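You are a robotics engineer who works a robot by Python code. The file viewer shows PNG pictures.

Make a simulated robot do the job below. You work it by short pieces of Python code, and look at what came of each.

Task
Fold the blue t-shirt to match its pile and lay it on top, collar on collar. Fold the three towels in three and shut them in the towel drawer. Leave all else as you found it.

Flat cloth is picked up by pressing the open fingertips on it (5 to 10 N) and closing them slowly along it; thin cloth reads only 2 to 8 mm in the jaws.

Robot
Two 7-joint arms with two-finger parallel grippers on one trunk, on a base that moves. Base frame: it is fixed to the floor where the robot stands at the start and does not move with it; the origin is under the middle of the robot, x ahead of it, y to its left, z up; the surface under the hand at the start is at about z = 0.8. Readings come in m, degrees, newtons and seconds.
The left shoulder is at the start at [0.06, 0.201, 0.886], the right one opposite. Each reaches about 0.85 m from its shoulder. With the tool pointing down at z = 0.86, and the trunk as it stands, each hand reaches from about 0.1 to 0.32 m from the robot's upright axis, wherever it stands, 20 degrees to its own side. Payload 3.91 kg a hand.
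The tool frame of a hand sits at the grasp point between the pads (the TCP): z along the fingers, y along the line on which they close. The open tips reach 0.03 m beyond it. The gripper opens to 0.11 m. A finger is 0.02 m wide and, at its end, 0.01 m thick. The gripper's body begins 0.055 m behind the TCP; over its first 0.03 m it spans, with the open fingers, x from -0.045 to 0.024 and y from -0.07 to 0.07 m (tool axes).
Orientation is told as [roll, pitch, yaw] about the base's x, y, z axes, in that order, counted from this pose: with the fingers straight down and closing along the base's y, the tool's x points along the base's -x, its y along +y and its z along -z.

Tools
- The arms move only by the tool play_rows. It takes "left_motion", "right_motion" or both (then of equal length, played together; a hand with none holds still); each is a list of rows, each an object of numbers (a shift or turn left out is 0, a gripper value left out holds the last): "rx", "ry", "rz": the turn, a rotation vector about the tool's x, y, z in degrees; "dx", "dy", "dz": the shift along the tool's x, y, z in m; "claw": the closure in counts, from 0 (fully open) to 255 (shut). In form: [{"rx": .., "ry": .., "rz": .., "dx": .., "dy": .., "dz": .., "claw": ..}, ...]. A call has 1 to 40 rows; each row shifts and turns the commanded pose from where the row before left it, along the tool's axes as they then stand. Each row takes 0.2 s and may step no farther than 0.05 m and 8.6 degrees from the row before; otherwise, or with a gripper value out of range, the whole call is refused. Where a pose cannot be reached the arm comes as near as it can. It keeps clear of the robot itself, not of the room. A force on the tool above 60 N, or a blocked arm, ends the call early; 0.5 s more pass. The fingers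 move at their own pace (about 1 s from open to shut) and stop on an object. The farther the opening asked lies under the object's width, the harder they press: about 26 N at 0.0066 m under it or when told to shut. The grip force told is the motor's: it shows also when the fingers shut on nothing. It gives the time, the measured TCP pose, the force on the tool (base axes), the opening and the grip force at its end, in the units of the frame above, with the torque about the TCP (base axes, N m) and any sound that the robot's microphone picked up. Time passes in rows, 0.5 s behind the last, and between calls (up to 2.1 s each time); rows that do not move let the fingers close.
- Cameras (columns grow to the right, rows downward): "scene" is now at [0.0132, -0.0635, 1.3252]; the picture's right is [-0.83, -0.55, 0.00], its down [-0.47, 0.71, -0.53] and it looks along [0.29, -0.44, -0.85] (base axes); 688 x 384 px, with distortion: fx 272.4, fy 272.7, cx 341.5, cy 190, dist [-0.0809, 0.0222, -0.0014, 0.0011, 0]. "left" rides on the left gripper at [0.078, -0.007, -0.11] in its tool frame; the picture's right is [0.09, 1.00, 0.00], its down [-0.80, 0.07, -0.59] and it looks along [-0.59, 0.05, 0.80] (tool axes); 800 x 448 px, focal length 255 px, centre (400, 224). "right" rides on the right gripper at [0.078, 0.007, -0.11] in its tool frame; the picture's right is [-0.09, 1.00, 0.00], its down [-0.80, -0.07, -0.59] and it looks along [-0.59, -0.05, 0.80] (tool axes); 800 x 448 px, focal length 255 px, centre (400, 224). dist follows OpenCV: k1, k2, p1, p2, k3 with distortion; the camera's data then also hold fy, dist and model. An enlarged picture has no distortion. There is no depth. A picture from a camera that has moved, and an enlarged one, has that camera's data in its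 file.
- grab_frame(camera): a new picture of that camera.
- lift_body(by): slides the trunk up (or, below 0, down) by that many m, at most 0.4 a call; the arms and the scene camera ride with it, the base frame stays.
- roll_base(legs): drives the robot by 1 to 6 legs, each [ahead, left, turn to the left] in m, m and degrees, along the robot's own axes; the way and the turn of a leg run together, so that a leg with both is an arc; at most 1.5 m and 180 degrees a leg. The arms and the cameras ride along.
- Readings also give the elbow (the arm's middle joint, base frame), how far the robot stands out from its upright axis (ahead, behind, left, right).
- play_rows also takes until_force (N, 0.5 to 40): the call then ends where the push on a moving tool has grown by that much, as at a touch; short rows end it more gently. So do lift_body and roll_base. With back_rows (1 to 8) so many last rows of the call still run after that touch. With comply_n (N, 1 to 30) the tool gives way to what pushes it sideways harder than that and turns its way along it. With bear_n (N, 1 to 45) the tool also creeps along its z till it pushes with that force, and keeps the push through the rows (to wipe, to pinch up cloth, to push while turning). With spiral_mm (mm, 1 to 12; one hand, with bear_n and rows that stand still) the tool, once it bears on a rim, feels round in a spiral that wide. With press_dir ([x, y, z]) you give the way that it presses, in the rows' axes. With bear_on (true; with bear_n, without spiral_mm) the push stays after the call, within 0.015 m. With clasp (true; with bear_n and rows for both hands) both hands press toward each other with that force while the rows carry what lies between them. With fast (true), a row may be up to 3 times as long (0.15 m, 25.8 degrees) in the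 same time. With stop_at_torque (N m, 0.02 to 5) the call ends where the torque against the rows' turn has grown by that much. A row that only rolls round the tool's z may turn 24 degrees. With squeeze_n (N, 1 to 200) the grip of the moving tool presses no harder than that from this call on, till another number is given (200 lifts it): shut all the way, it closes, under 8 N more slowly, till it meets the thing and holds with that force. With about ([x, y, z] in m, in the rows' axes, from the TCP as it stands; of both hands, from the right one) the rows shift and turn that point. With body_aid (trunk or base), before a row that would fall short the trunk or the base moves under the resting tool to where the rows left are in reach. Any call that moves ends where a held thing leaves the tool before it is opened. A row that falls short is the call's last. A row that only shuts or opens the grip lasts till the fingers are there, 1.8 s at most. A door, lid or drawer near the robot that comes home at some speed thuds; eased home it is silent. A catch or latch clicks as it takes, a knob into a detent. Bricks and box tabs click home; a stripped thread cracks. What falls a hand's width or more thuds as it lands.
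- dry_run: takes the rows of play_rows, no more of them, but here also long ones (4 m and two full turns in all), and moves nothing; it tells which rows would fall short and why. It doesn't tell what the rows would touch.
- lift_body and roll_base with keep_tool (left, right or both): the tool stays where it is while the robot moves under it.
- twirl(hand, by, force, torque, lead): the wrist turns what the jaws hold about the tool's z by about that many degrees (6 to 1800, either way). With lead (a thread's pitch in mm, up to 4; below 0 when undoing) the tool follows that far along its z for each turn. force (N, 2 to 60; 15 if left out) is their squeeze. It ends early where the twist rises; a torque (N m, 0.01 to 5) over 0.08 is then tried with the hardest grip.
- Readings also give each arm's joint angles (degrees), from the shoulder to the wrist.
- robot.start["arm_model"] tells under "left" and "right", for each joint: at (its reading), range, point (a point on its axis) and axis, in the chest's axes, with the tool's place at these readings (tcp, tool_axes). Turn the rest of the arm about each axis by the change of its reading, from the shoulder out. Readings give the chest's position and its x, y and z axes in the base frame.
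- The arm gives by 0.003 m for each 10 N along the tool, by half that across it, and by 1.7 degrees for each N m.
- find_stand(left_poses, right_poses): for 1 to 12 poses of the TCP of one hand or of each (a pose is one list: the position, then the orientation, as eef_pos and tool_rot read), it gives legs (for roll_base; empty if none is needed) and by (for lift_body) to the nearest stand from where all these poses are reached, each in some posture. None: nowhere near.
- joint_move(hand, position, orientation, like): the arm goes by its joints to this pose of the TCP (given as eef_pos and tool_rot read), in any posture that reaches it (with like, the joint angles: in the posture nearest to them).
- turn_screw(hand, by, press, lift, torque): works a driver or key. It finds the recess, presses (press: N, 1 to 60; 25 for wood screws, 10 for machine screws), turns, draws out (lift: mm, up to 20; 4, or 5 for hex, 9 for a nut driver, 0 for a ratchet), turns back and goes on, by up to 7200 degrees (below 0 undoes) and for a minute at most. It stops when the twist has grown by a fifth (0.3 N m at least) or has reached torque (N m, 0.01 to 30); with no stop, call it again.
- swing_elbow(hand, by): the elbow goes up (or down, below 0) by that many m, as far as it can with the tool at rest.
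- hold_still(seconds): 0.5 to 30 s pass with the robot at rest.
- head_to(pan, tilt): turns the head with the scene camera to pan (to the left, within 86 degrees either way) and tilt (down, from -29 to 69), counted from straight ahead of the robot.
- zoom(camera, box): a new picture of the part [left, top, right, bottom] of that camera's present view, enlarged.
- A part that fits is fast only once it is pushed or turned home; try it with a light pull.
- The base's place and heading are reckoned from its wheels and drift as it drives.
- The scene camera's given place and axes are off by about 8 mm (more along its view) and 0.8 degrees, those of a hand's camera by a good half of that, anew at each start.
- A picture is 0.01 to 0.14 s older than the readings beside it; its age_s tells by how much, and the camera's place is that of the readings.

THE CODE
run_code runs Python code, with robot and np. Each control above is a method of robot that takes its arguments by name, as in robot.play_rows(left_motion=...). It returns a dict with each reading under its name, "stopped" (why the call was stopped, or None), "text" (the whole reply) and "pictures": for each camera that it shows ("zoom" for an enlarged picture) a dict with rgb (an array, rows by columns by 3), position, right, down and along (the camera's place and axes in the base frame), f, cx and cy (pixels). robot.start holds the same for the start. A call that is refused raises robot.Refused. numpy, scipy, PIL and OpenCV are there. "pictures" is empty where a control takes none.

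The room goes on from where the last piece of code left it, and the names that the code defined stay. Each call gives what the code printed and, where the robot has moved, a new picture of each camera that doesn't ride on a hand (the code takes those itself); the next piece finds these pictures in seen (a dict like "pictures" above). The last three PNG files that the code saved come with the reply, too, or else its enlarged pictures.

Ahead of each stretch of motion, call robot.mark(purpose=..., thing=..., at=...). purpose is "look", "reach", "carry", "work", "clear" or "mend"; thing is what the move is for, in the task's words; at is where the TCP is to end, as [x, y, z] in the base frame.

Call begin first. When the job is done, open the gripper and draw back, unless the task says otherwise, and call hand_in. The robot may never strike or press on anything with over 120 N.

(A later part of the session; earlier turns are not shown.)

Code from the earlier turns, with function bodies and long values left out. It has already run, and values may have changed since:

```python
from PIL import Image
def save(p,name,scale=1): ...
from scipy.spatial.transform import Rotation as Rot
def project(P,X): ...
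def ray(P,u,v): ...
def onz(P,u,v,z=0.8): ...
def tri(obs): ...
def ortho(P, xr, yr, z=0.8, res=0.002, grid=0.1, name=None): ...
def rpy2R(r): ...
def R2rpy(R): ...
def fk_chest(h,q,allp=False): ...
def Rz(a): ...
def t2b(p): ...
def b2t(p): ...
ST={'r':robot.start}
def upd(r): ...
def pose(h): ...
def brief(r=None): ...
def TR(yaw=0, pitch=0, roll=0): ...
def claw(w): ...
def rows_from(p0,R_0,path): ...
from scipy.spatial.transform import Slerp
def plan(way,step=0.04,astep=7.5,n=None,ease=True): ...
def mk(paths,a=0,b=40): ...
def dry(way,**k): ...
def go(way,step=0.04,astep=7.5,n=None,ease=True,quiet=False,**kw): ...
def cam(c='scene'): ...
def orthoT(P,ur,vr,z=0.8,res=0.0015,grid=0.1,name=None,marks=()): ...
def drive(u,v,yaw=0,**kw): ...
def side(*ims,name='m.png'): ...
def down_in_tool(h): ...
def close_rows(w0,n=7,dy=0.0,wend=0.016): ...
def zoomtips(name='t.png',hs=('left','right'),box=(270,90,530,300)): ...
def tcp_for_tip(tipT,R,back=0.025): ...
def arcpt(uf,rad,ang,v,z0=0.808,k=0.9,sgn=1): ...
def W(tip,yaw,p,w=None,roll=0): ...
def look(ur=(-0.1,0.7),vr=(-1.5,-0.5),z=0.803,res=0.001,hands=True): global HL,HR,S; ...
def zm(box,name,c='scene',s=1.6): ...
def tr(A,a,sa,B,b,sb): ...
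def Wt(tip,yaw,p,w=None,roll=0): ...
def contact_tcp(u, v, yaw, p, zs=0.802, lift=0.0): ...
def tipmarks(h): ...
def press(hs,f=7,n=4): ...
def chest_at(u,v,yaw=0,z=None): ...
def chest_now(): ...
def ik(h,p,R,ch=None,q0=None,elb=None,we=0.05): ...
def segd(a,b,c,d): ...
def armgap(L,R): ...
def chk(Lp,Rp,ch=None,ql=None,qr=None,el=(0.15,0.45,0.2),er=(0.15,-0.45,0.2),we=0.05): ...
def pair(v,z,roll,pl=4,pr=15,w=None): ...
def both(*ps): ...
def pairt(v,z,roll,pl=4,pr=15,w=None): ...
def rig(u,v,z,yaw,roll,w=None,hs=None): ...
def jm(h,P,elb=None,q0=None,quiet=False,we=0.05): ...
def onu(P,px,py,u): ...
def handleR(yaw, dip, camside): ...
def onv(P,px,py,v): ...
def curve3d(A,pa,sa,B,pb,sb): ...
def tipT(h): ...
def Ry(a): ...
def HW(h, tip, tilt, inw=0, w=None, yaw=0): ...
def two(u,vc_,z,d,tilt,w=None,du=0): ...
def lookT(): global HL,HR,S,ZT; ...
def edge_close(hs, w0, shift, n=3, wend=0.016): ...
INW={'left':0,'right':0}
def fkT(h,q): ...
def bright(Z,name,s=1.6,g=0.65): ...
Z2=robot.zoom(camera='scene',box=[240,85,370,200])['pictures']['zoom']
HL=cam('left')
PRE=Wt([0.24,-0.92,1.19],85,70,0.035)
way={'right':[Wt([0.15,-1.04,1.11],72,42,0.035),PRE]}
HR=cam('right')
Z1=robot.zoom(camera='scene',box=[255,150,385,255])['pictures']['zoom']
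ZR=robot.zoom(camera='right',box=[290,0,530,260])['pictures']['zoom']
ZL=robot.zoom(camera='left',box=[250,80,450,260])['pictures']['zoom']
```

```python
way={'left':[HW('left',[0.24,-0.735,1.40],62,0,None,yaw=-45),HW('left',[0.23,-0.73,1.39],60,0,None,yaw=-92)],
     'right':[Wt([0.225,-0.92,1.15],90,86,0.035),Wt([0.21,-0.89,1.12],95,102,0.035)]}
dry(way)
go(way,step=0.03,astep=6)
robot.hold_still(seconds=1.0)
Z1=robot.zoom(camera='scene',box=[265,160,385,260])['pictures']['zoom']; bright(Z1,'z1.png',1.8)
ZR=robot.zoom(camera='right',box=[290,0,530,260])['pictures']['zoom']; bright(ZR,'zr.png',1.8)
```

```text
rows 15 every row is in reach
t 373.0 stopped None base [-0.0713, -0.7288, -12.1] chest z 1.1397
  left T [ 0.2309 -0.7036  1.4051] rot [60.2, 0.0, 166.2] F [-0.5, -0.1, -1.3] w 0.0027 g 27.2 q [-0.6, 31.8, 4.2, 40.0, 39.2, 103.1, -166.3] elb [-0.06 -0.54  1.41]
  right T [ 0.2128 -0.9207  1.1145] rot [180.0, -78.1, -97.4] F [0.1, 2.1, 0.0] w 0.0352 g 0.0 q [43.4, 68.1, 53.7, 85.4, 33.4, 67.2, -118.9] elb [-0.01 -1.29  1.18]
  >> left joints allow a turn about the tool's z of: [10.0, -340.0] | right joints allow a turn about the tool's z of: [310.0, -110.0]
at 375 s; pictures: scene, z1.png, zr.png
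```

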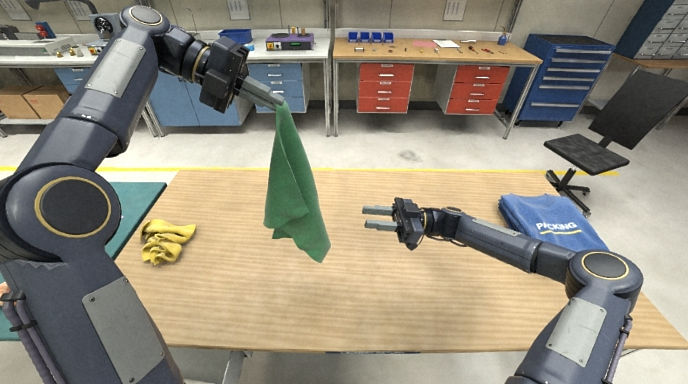

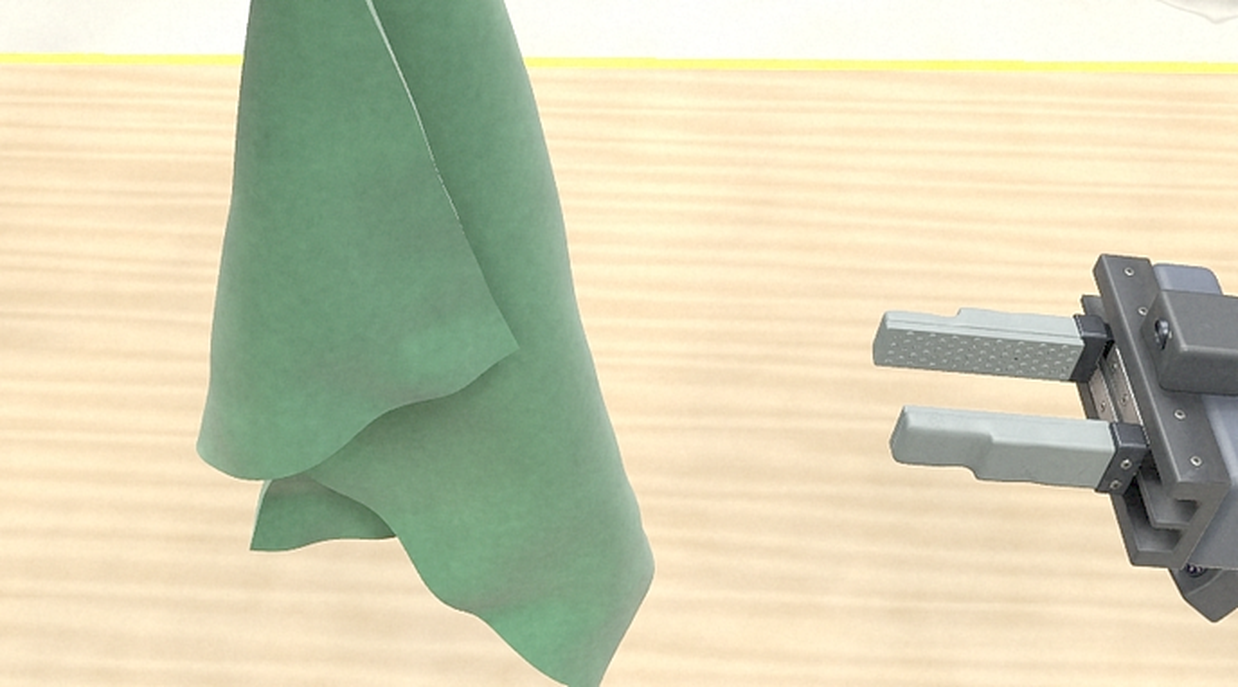

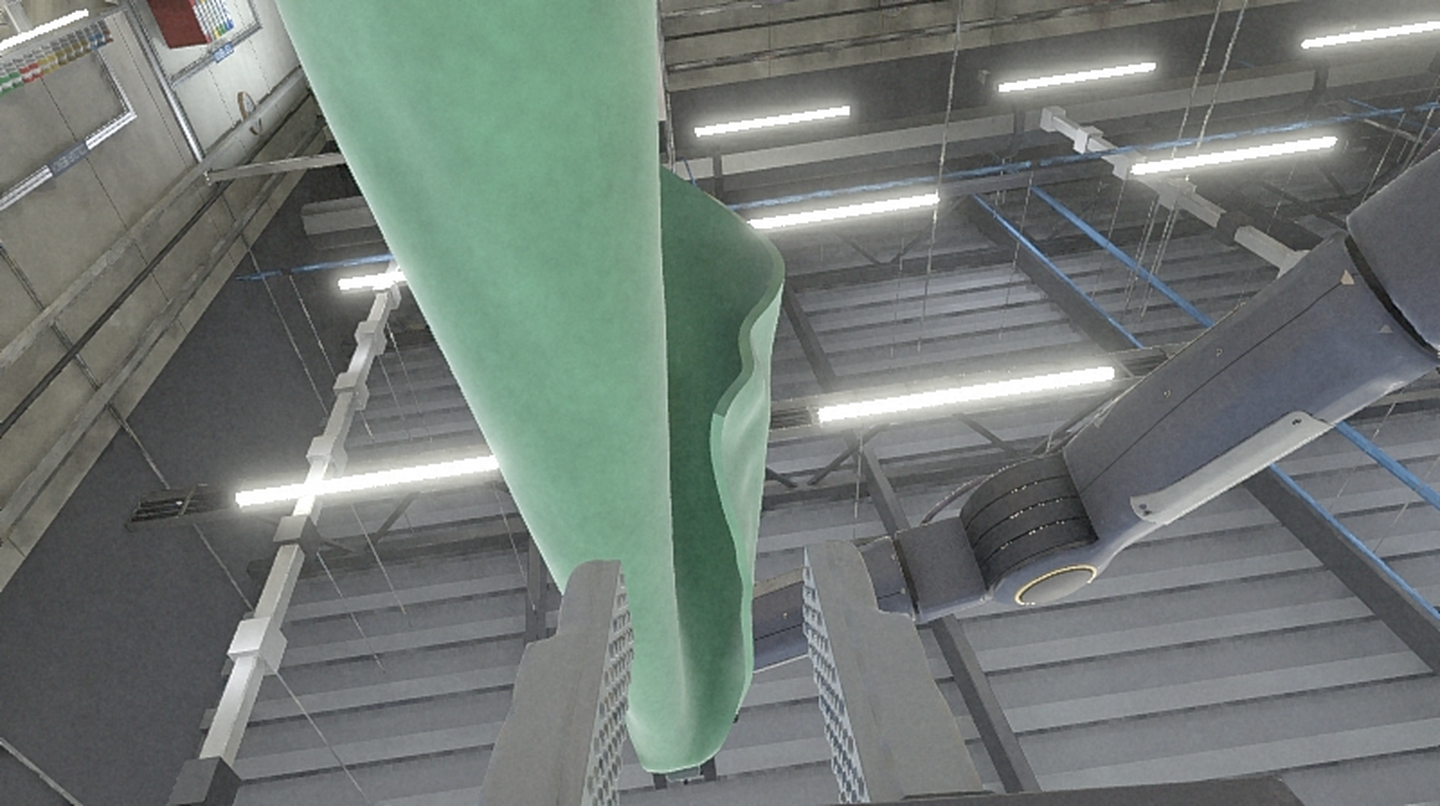

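```python
ST['r']=ST['r']
B=tr(Z1,(518,351),1.8,ZR,(719,413),1.8)
for X,e,b in curve3d(Z1,[(490,372),(460,392),(400,408),(350,440),(300,472),(250,479)],1.8,ZR,[(719,413),(745,375),(745,335),(765,300),(778,270),(765,235)],1.8): print('hem',b2t(X).round(3),round(e,4),b.round(0))
for X,e,b in curve3d(Z1,[(495,305),(470,245),(440,175)],1.8,ZR,[(719,413),(715,460),(728,520),(742,580),(750,660)],1.8): print('edge',b2t(X).round(3),round(e,4),b.round(0))
for v in (-0.76,-0.745,-0.73): print('fold front',onv(ZR,668/1.8,413/1.8,v).round(3), 'fold right',onu(Z1,590/1.8,351/1.8,0.25).round(3))
Z3=robot.zoom(camera='right',box=[380,90,460,190])['pictures']['zoom']; bright(Z3,'zr2.png',1.5)
print(tr(Z3,(0,0),1,Z1,(0,0),1) if False else '')
```

```text
[ 0.1904 -0.7687  1.152 ] [0.0006 0.0006]
hem [ 0.183 -0.76   1.149] 0.0 [737. 386.]
hem [ 0.179 -0.75   1.144] 0.0001 [745. 357.]
hem [ 0.174 -0.73   1.142] 0.0001 [751. 324.]
hem [ 0.164 -0.714  1.136] 0.0 [770. 287.]
hem [ 0.162 -0.697  1.124] 0.0011 [765. 235.]
hem [ 0.158 -0.682  1.128] 0.0029 [765. 235.]
edge [ 0.192 -0.762  1.171] 0.0 [716. 453.]
edge [ 0.189 -0.757  1.201] 0.0 [727. 513.]
edge [ 0.185 -0.752  1.234] 0.0001 [740. 570.]
fold front [ 0.207 -0.76   1.155] fold right [ 0.25  -0.786  1.088]
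fold front [ 0.207 -0.745  1.163] fold right [ 0.25  -0.786  1.088]
fold front [ 0.207 -0.73   1.171] fold right [ 0.25  -0.786  1.088]
at 376 s; pictures: zr2.png
```

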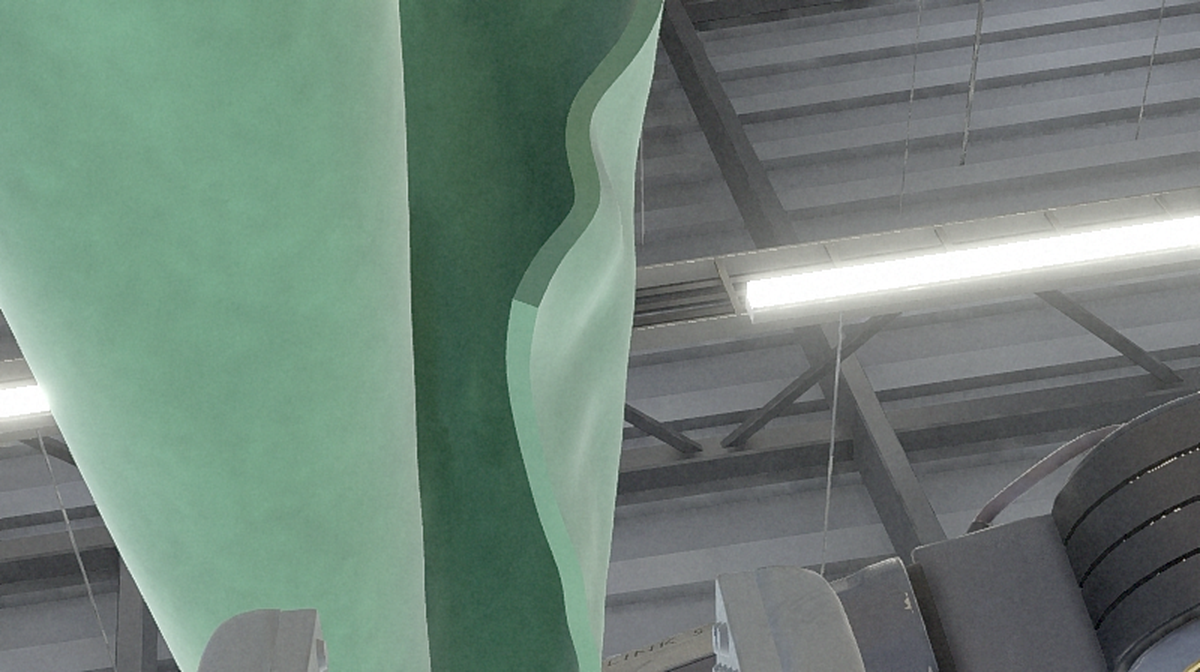

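```python
go({'right':[Wt([0.196,-0.84,1.147],97,94,0.028),Wt([0.186,-0.793,1.157],98,90,0.028)]},step=0.025)
Z3=robot.zoom(camera='right',box=[320,90,480,250])['pictures']['zoom']; bright(Z3,'zr2.png',1.5)
Z1=robot.zoom(camera='scene',box=[275,170,365,245])['pictures']['zoom']; bright(Z1,'z1.png',1.8)
print(project(Z3,t2b(B))*1.5, project(Z1,t2b(B))*1.8)
```

```text
t 377.3 stopped None base [-0.0713, -0.7288, -12.1] chest z 1.1397
  left T [ 0.231  -0.7033  1.405 ] rot [60.2, -0.1, 166.2] F [-0.6, -0.3, -1.0] w 0.0027 g 25.7 q [-0.6, 31.8, 4.2, 40.0, 39.2, 103.1, -166.3] elb [-0.06 -0.54  1.41]
  right T [ 0.1905 -0.8216  1.1569] rot [-62.9, -90.0, 149.2] F [-0.1, 1.8, 0.0] w 0.0282 g 0.0 q [30.6, 59.5, 54.0, 90.5, 32.6, 53.8, -111.5] elb [ 0.01 -1.24  1.25]
  >> right joints allow a turn about the tool's z of: [300.0, -120.0]
[552.4696012  327.10557588] [529.88821107 375.81987171]
at 377 s; pictures: scene, zr2.png, z1.png
```

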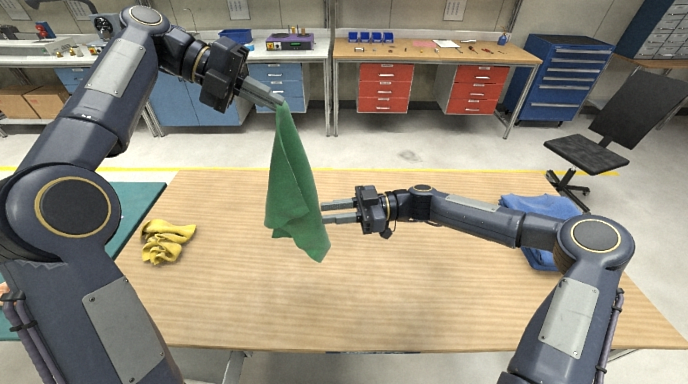

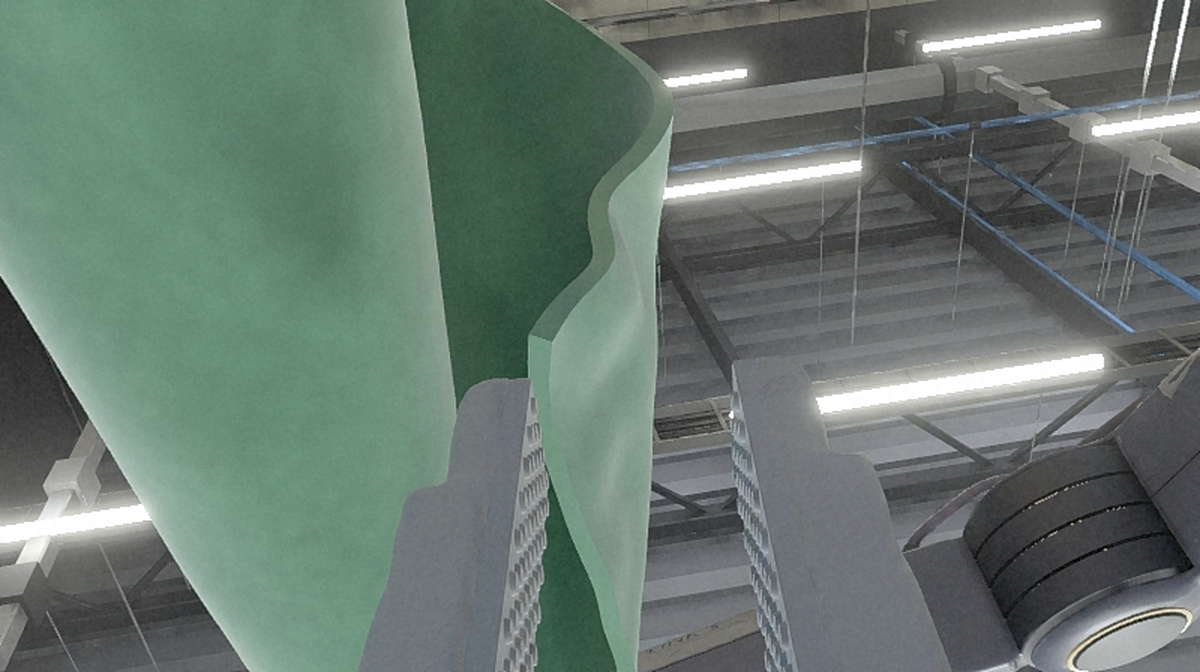

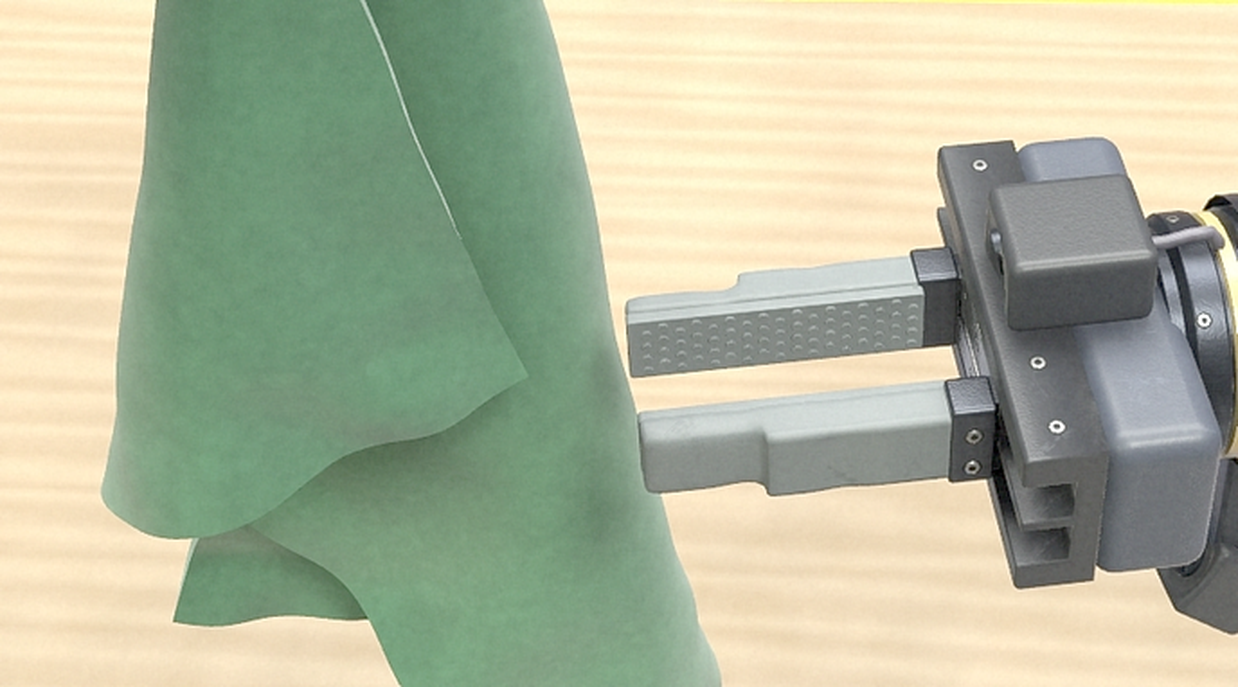

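```python
go({'right':[Wt([0.1868,-0.768,1.154],99,90,0.028),Wt([0.180,-0.745,1.154],100,90,0.028)]},step=0.014)
Z3=robot.zoom(camera='right',box=[320,90,480,250])['pictures']['zoom']; bright(Z3,'zr2.png',1.5)
Z1=robot.zoom(camera='scene',box=[275,170,365,245])['pictures']['zoom']; bright(Z1,'z1.png',1.8)
```

```text
t 378.8 stopped None base [-0.0713, -0.7288, -12.1] chest z 1.1397
  left T [ 0.2309 -0.7032  1.4051] rot [60.2, 0.0, 166.2] F [-0.8, -0.1, -1.2] w 0.0027 g 25.7 q [-0.6, 31.7, 4.2, 40.1, 39.2, 103.1, -166.3] elb [-0.06 -0.54  1.41]
  right T [ 0.1851 -0.7751  1.1539] rot [-179.4, -90.0, -93.2] F [-0.1, 1.6, 0.5] w 0.0282 g 0.0 q [24.9, 62.8, 53.9, 89.5, 32.6, 49.6, -111.5] elb [ 0.03 -1.21  1.24]
  >> right joints allow a turn about the tool's z of: [300.0, -120.0]
at 379 s; pictures: scene, zr2.png, z1.png
```

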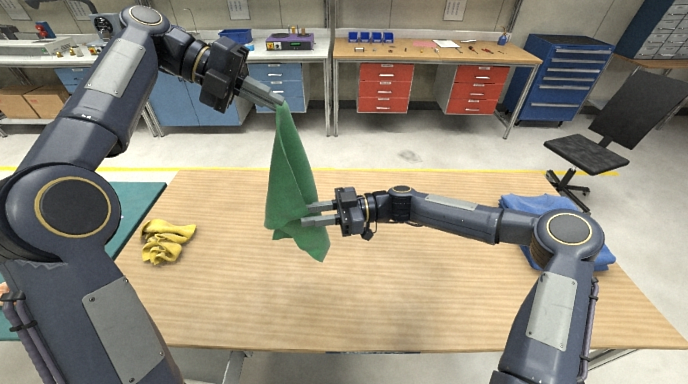

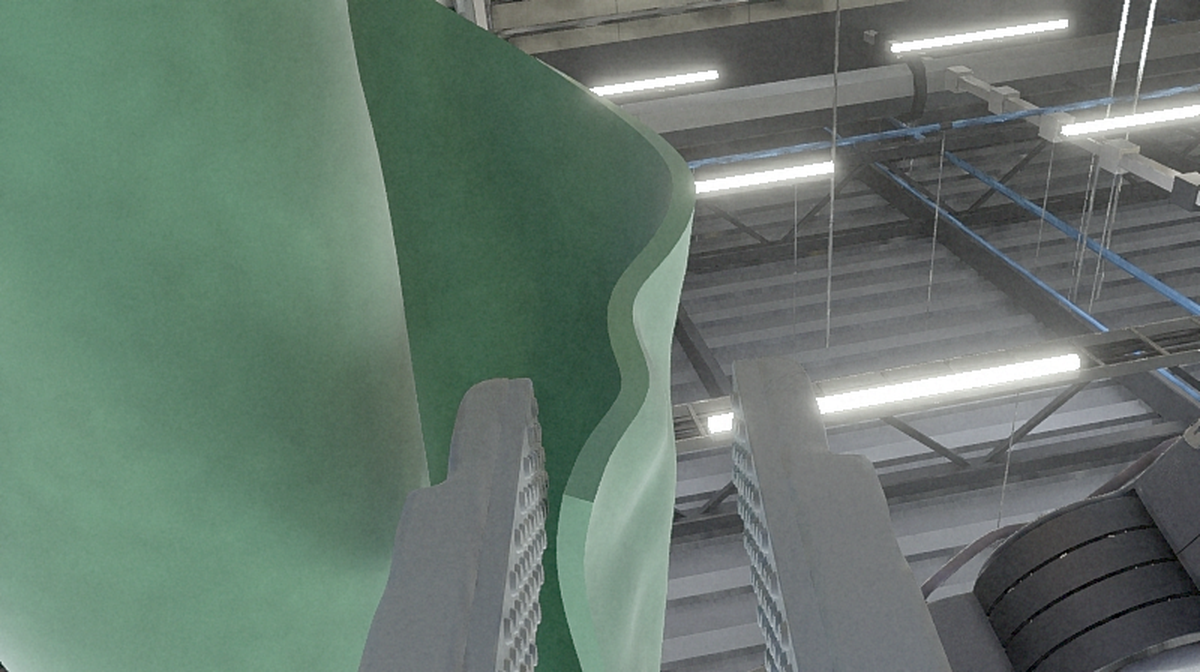

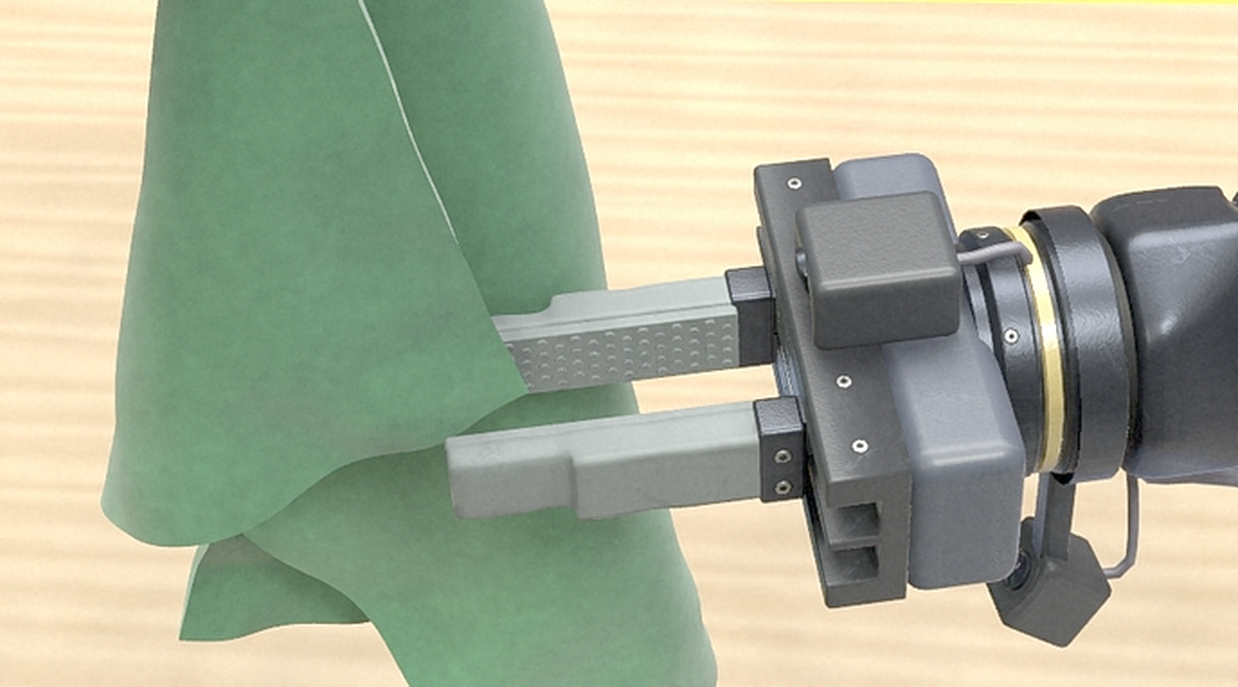

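```python
r=edge_close(['right'],0.028,[0.003,0.002,0],n=1,wend=0.016)
VC=-0.84; INW.update(left=32,right=20)
seq=[(0.30,1.28,45),(0.39,1.25,48),(0.43,1.20,50),(0.38,1.16,45),(0.27,1.08,35),(0.16,0.99,20),(0.07,0.925,8),(0.01,0.885,0),(0.04,0.872,-12),(0.085,0.872,-28),(0.13,0.852,-38),(0.168,0.826,-43)]
for u,z,t in seq:
    print(u,z,t,end=' '); chk(*two(u,VC,z,0.25,t))
```

```text
t 380.0 stopped None base [-0.0713, -0.7288, -12.1] chest z 1.1397
  left T [ 0.231  -0.7031  1.4051] rot [60.2, -0.1, 166.2] F [-0.8, -0.1, -1.2] w 0.0027 g 25.7 q [-0.6, 31.7, 4.2, 40.1, 39.1, 103.1, -166.3] elb [-0.06 -0.54  1.41]
  right T [ 0.1885 -0.773   1.1541] rot [123.9, -90.0, -37.0] F [-0.1, 1.4, 0.2] w 0.0029 g 26.3 q [24.3, 63.1, 53.7, 88.6, 32.5, 49.8, -111.2] elb [ 0.03 -1.21  1.24]
  >> right joints allow a turn about the tool's z of: [300.0, -120.0]
0.3 1.28 45 L [ 42.  35.  79.  82. -42.  49. -73.] err 0.000 0.0 elb [-0.1  -0.42  1.36] | R [ 37.  34.  81.  84. -60.  56. -55.] err 0.000 0.0 elb [-0.09 -1.24  1.37] gap 0.276
0.39 1.25 48 L [ 26.  41.  58.  67. -34.  44. -86.] err 0.000 0.0 elb [-0.04 -0.46  1.35] | R [ 23.  40.  60.  70. -57.  47. -65.] err 0.000 0.0 elb [-0.04 -1.21  1.35] gap 0.276
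0.43 1.2 50 L [ 22.  47.  50.  64. -29.  37. -95.] err 0.000 0.0 elb [-0.01 -0.47  1.32] | R [ 19.  45.  52.  68. -57.  38. -68.] err 0.000 0.0 elb [-0.01 -1.2   1.34] gap 0.276
0.38 1.16 45 L [ 29.  44.  53.  77. -33.  34. -88.] err 0.000 0.0 elb [-0.04 -0.45  1.33] | R [ 26.  43.  56.  81. -61.  38. -59.] err 0.000 0.0 elb [-0.03 -1.22  1.34] gap 0.276
0.27 1.08 35 L [ 43.  39.  59. 102. -40.  28. -75.] err 0.000 0.0 elb [-0.08 -0.41  1.34] | R [ 39.  39.  62. 104. -68.  36. -44.] err 0.000 0.0 elb [-0.07 -1.26  1.34] gap 0.276
0.16 0.99 20 L [ 48.  39.  55. 118. -41.  26. -68.] err 0.000 0.0 elb [-0.1  -0.4   1.33] | R [ 43.  39.  59. 120. -67.  36. -37.] err 0.000 0.0 elb [-0.08 -1.27  1.34] gap 0.276
0.07 0.925 8 L [ 49.  41.  46. 128. -42.  22. -65.] err 0.000 0.0 elb [-0.09 -0.4   1.32] | R [ 43.  41.  51. 130. -69.  33. -31.] err 0.000 0.0 elb [-0.07 -1.27  1.33] gap 0.276
0.01 0.885 0 L [ 47.  44.  38. 133. -47.  19. -62.] err 0.000 0.0 elb [-0.08 -0.39  1.31] | R [ 41.  45.  43. 135. -74.  30. -26.] err 0.000 0.0 elb [-0.06 -1.27  1.31] gap 0.276
0.04 0.872 -12 L [ 40.  50.  34. 119. -30.  34. -71.] err 0.000 0.0 elb [-0.04 -0.41  1.29] | R [ 35.  51.  38. 119. -48.  41. -47.] err 0.000 0.0 elb [-0.02 -1.26  1.29] gap 0.276
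0.085 0.872 -28 L [ 32.  58.  31.  97. -19.  58. -72.] err 0.000 0.0 elb [ 0.   -0.43  1.25] | R [ 28.  59.  34.  96. -31.  62. -59.] err 0.000 0.0 elb [ 0.02 -1.23  1.26] gap 0.276
0.13 0.852 -38 L [ 27.  69.  28.  76. -15.  74. -72.] err 0.000 0.0 elb [ 0.04 -0.46  1.2 ] | R [ 22.  70.  30.  75. -25.  78. -64.] err 0.000 0.0 elb [ 0.06 -1.19  1.21] gap 0.276
0.168 0.826 -43 L [ 22.  80.  26.  57. -14.  85. -73.] err 0.000 0.0 elb [ 0.07 -0.5   1.15] | R [ 18.  81.  27.  55. -24.  90. -68.] err 0.000 0.0 elb [ 0.08 -1.16  1.15] gap 0.276
at 380 s; pictures: scene
```

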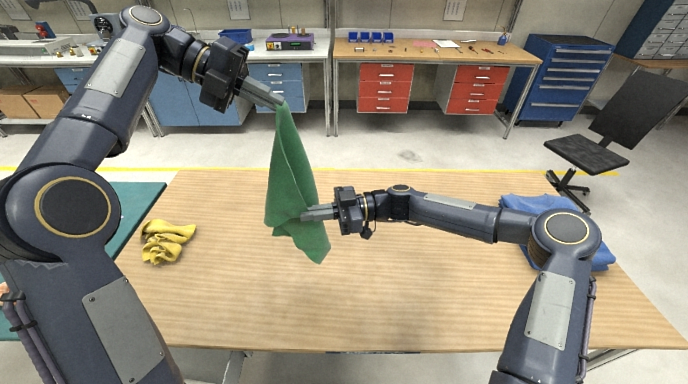

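```python
def mid(h,P,tip,f=0.5):
    R=Slerp([0,1],Rot.from_matrix(np.array([pose(h)[1],P[1]])))([f]).as_matrix()[0]
    return (tcp_for_tip(tip,R,0.03),R,None)
Lp,Rp=two(0.31,VC,1.28,0.238,45)
way={'left':[mid('left',Lp,[0.27,-0.722,1.345]),Lp],'right':[mid('right',Rp,[0.24,-0.89,1.205]),Rp]}
dry(way)
robot.mark(purpose='work',thing='green towel',at=np.asarray(Rp[0]).tolist())
go(way,step=0.03,astep=6)
Z1=robot.zoom(camera='scene',box=[240,120,450,280])['pictures']['zoom']; bright(Z1,'z1.png',1.8)
zoomtips()
```

```text
rows 14 every row is in reach
t 386.3 stopped None base [-0.0713, -0.7288, -12.1] chest z 1.1397
  left T [ 0.2917 -0.7058  1.2982] rot [49.8, -21.6, -126.3] F [-0.8, -0.1, -0.4] w 0.0027 g 26.2 q [-15.7, 17.8, -10.3, 80.3, 22.9, 43.8, -115.3] elb [-0.14 -0.56  1.45]
  right T [ 0.2922 -0.9683  1.2997] rot [-47.0, -14.2, 92.8] F [0.0, 0.0, -0.2] w 0.0027 g 26.0 q [5.2, 18.4, 26.7, 81.4, -21.3, 41.3, -78.4] elb [-0.13 -1.16  1.44]
  >> left joints allow a turn about the tool's z of: [60.0, -310.0] | right joints allow a turn about the tool's z of: [300.0, -110.0]
at 387 s; pictures: scene, z1.png, t.png
```

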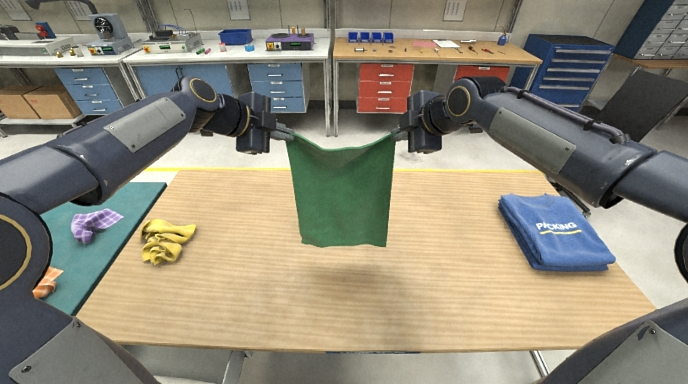

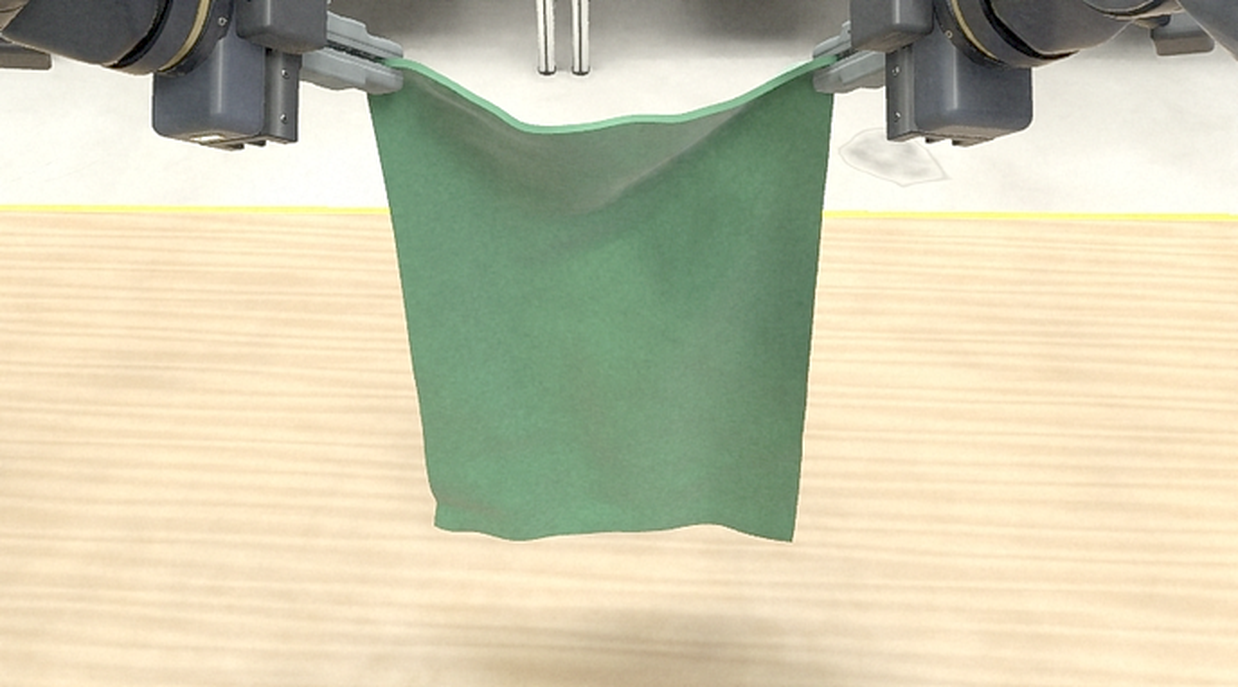

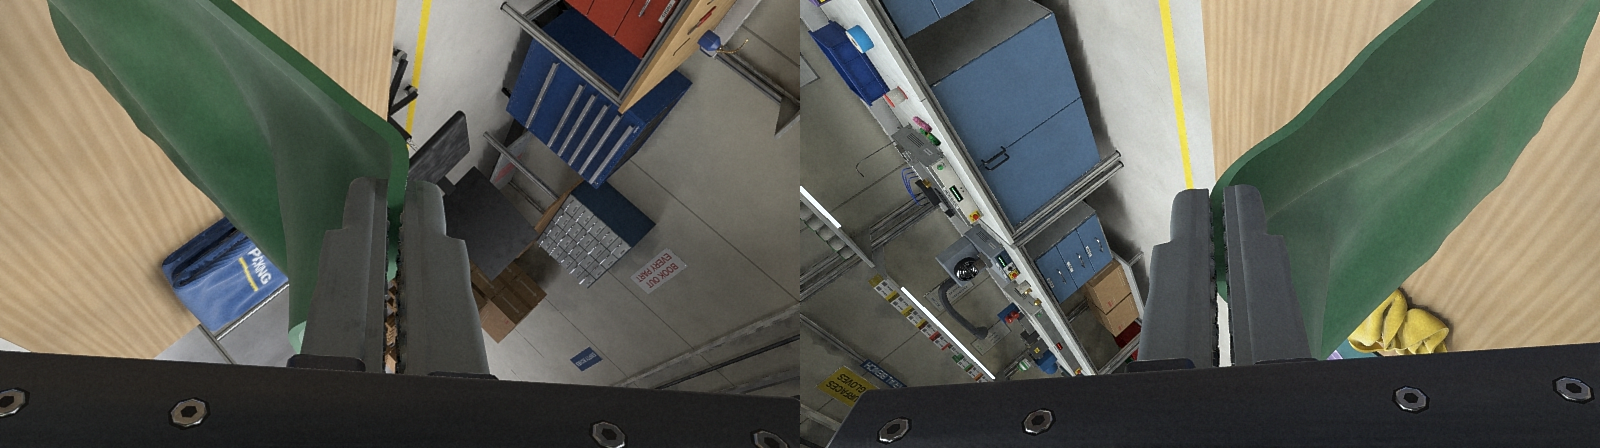

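```python
for u in (0.30,0.32): print([onu(Z1,px[0]/1.8,px[1]/1.8,u).round(3) for px in [(435,525),(793,541),(370,95),(833,95)]])
D_=0.252
seq=[(0.39,1.25,48),(0.43,1.20,50),(0.38,1.16,45),(0.27,1.08,35),(0.16,0.99,20),(0.07,0.925,8),(0.01,0.885,0)]
way=both(*[two(u,VC,z,D_,t) for u,z,t in seq])
dry(way)
robot.mark(purpose='work',thing='green towel',at=t2b([0.01,VC,0.91]).tolist())
go(way,step=0.03)
r=upd(robot.head_to(pan=0,tilt=55))
lookT()
```

```text
[array([ 0.3  , -0.71 ,  0.885]), array([ 0.3  , -0.986,  0.866]), array([ 0.3  , -0.713,  1.267]), array([ 0.3  , -0.964,  1.267])]
[array([ 0.32 , -0.705,  0.858]), array([ 0.32 , -0.992,  0.838]), array([ 0.32 , -0.708,  1.254]), array([ 0.32 , -0.968,  1.255])]
rows 19 every row is in reach
t 394.1 stopped None base [-0.0713, -0.7288, -12.1] chest z 1.1394
  left T [ 0.009  -0.6997  0.9118] rot [-0.2, -32.3, -101.8] F [0.0, -0.2, -0.8] w 0.0027 g 26.1 q [12.7, 36.2, -2.2, 133.2, 44.4, 18.9, -147.5] elb [-0.05 -0.51  1.38]
  right T [ 0.0088 -0.9773  0.9135] rot [0.4, -19.8, 77.7] F [0.3, 0.2, 0.5] w 0.0027 g 25.8 q [11.1, 35.0, 8.6, 134.9, -26.3, 11.8, -68.1] elb [-0.05 -1.17  1.39]
  >> left joints allow a turn about the tool's z of: [130.0, -350.0] | right joints allow a turn about the tool's z of: [340.0, -150.0]
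at 395 s; pictures: scene, h.png, o1.png
```

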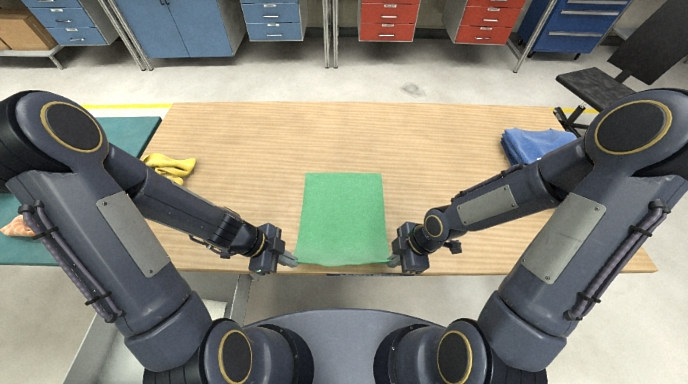

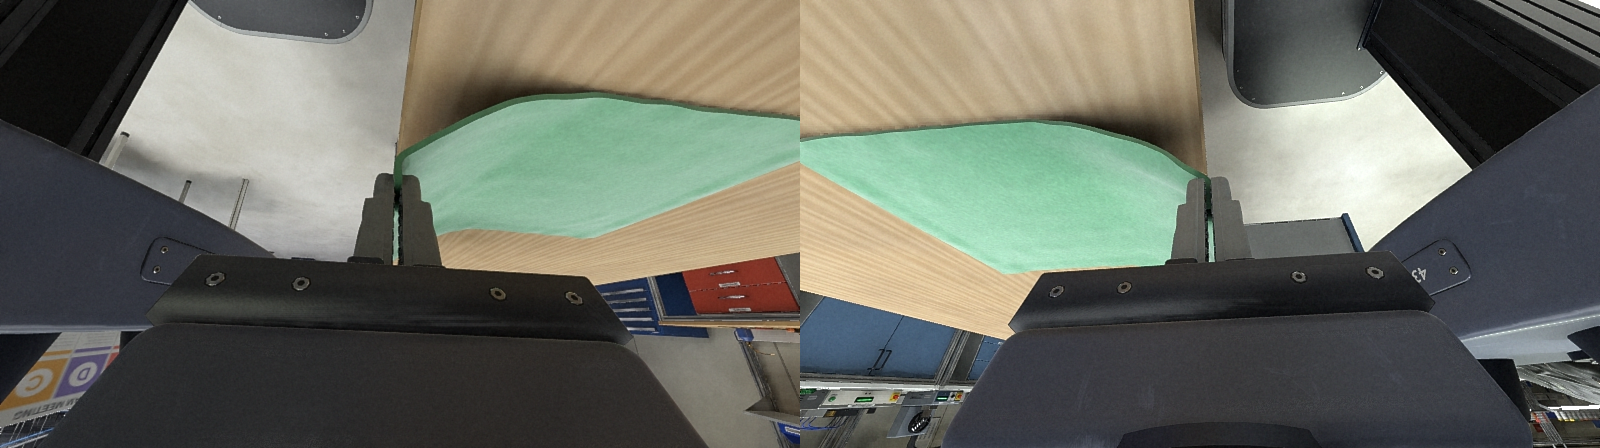

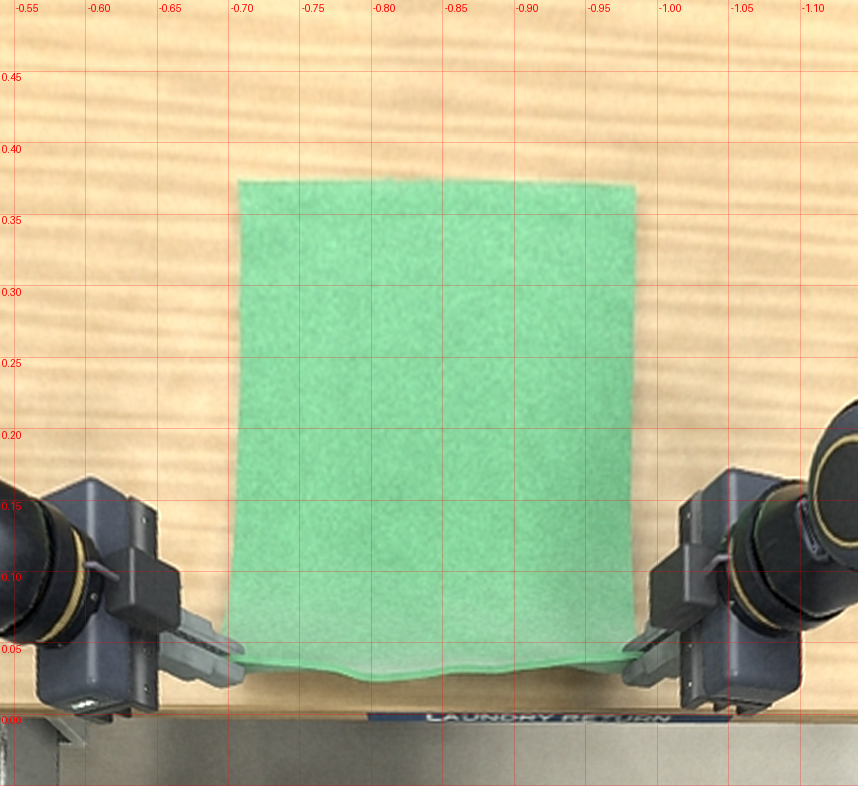

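```python
for P,pts,v in ((HL,[(398,172),(400,153),(425,138),(470,115),(520,99),(560,96),(600,96),(680,105),(790,119)],-0.705),(HR,[(408,177),(385,163),(350,143),(300,128),(250,121),(200,122),(100,130),(10,138)],-0.981)):
    X=np.array([onv(P,a,b,v) for a,b in pts]); print(X[:,[0,2]].round(3).tolist())
    print('flat pts',[b2t(onz(P,a,b,0.803)).round(3).tolist() for a,b in pts[-3:]])
    print('L',np.linalg.norm(np.diff(X[:,[0,2]],axis=0),axis=1).sum()+0.372-X[-1,0])
print(b2t(onz(HL,590,238,0.803)))
```

```text
[[0.006, 0.879], [0.006, 0.865], [0.022, 0.852], [0.052, 0.829], [0.09, 0.81], [0.121, 0.802], [0.153, 0.798], [0.216, 0.799], [0.306, 0.801]]
flat pts [[0.148, -0.701, 0.803], [0.211, -0.702, 0.803], [0.302, -0.703, 0.803]]
L 0.3978724651045656
[[0.003, 0.889], [0.017, 0.876], [0.04, 0.854], [0.077, 0.833], [0.118, 0.818], [0.16, 0.813], [0.244, 0.81], [0.322, 0.808]]
flat pts [[0.168, -0.975, 0.803], [0.253, -0.977, 0.803], [0.331, -0.978, 0.803]]
L 0.39121077329677767
[ 0.36602051 -0.98109972  0.803     ]
at 395 s; pictures: none, as the robot has not moved
```

```python
VC=-0.842
seq=[(0.05,0.875,-12),(0.10,0.877,-28),(0.155,0.857,-38),(0.198,0.826,-43)]
way=both(*[two(u,VC,z,0.252,t) for u,z,t in seq])
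dry(way)
robot.mark(purpose='work',thing='green towel',at=t2b([0.215,VC,0.845]).tolist())
go(way,step=0.022,astep=6)
lookT()
```

```text
rows 8 every row is in reach
t 398.3 stopped None base [-0.0713, -0.7288, -12.1] chest z 1.1393
  left T [ 0.2147 -0.7004  0.8441] rot [-47.9, -22.9, -79.4] F [-0.1, -0.2, -0.3] w 0.0027 g 25.8 q [2.3, 82.8, -20.3, 46.2, 28.8, 94.3, -92.1] elb [ 0.09 -0.61  1.18]
  right T [ 0.2171 -0.9783  0.8476] rot [44.5, -14.3, 64.0] F [0.2, 1.3, 0.6] w 0.0027 g 25.8 q [10.2, 82.8, 12.9, 43.5, -10.6, 94.5, -75.4] elb [ 0.09 -1.11  1.16]
  >> left joints allow a turn about the tool's z of: [90.0, -270.0] | right joints allow a turn about the tool's z of: [270.0, -110.0]
at 398 s; pictures: scene, h.png, o1.png
```

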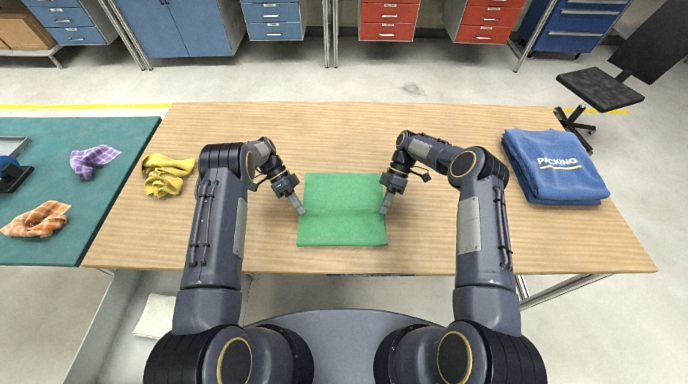

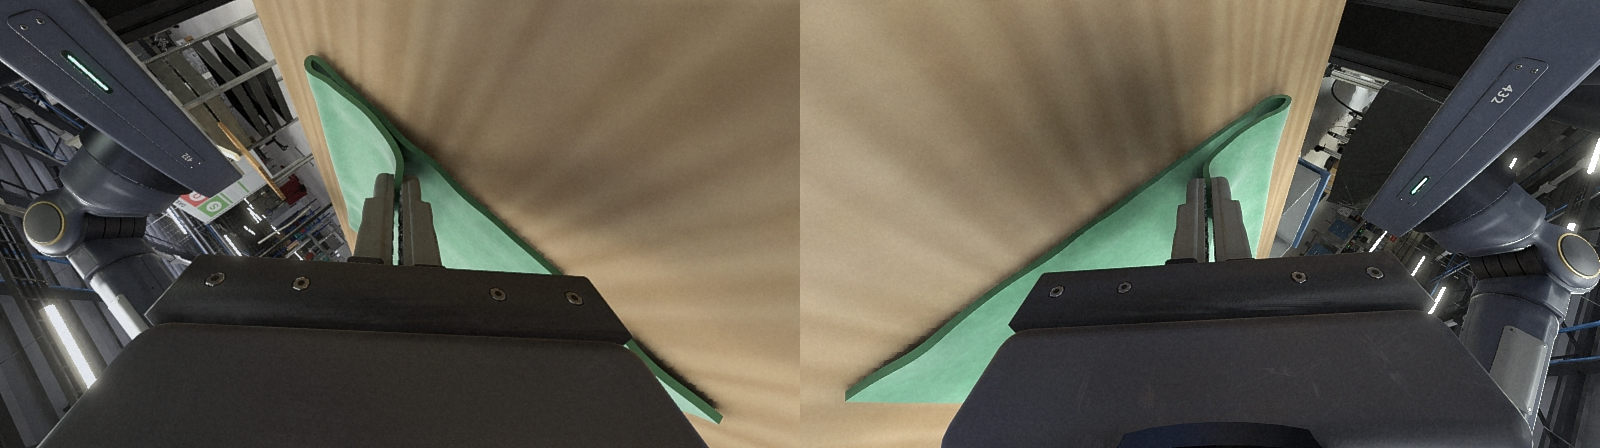

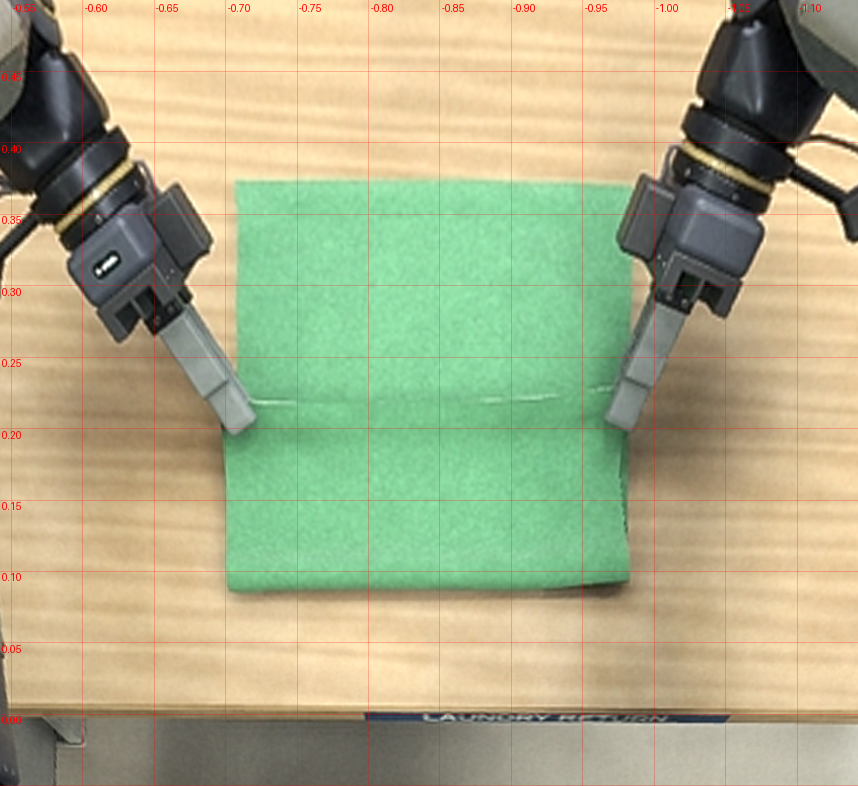

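```python
robot.mark(purpose='clear',thing='green towel',at=t2b([0.26,VC,0.87]).tolist())
rel=both(two(0.203,VC,0.831,0.252,-43,0.028))
go(rel,n=3,ease=False,quiet=True)
PL=HW('left',[0.373-0.014,-0.707-0.015,0.822],-3,0,0.035); PR=HW('right',[0.370-0.014,-0.984+0.017,0.822],-3,0,0.035)
way={'left':[HW('left',[0.24,-0.714,0.838],-41,30,0.028),HW('left',[0.295,-0.716,0.853],-25,17,0.035),HW('left',[0.345,-0.721,0.842],-7,3,0.035),PL],
     'right':[HW('right',[0.24,-0.969,0.838],-41,19,0.028),HW('right',[0.295,-0.968,0.853],-25,11,0.035),HW('right',[0.343,-0.967,0.842],-7,2,0.035),PR]}
dry(way)
dry({'left':[HW('left',[0.359,-0.722,0.803],-3,0,0.035)],'right':[HW('right',[0.356,-0.967,0.803],-3,0,0.035)]})
```

```text
rows 9 every row is in reach
rows 8 every row is in reach
at 399 s; pictures: scene
```

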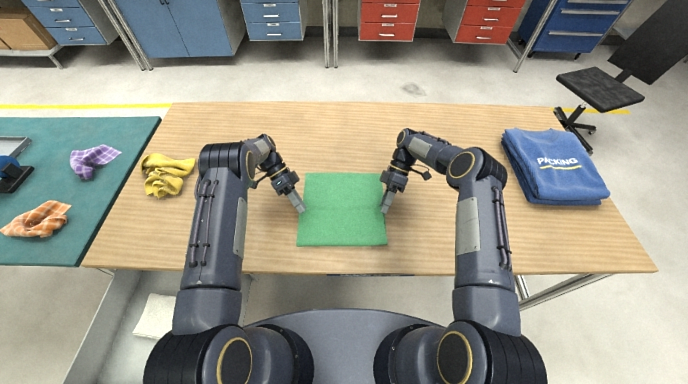

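```python
robot.mark(purpose='reach',thing='green towel',at=t2b([0.358,VC,0.835]).tolist())
go(way,step=0.022,astep=6)
lookT()
for h,P in (('left',HL),('right',HR)):
    Z=robot.zoom(camera=h,box=[290,90,510,270])['pictures']['zoom']
    globals()['Z'+h]=Z
side(Zleft,Zright,name='h.png')
```

```text
t 402.2 stopped None base [-0.0713, -0.7288, -12.1] chest z 1.1385
  left T [ 0.3611 -0.7226  0.8526] rot [-2.8, -0.3, -102.1] F [-0.3, 0.0, -0.6] w 0.0347 g 0.0 q [-14.2, 85.4, -33.6, 35.4, 15.7, 67.4, -87.3] elb [ 0.09 -0.71  1.19]
  right T [ 0.3575 -0.9679  0.8519] rot [3.1, 0.1, 77.5] F [0.0, -0.1, 0.0] w 0.0347 g 0.0 q [-2.9, 81.3, 3.2, 37.8, -25.1, 67.5, -74.4] elb [ 0.09 -1.04  1.19]
  >> left joints allow a turn about the tool's z of: [90.0, -270.0] | right joints allow a turn about the tool's z of: [260.0, -100.0]
at 402 s; pictures: scene, o1.png, h.png
```

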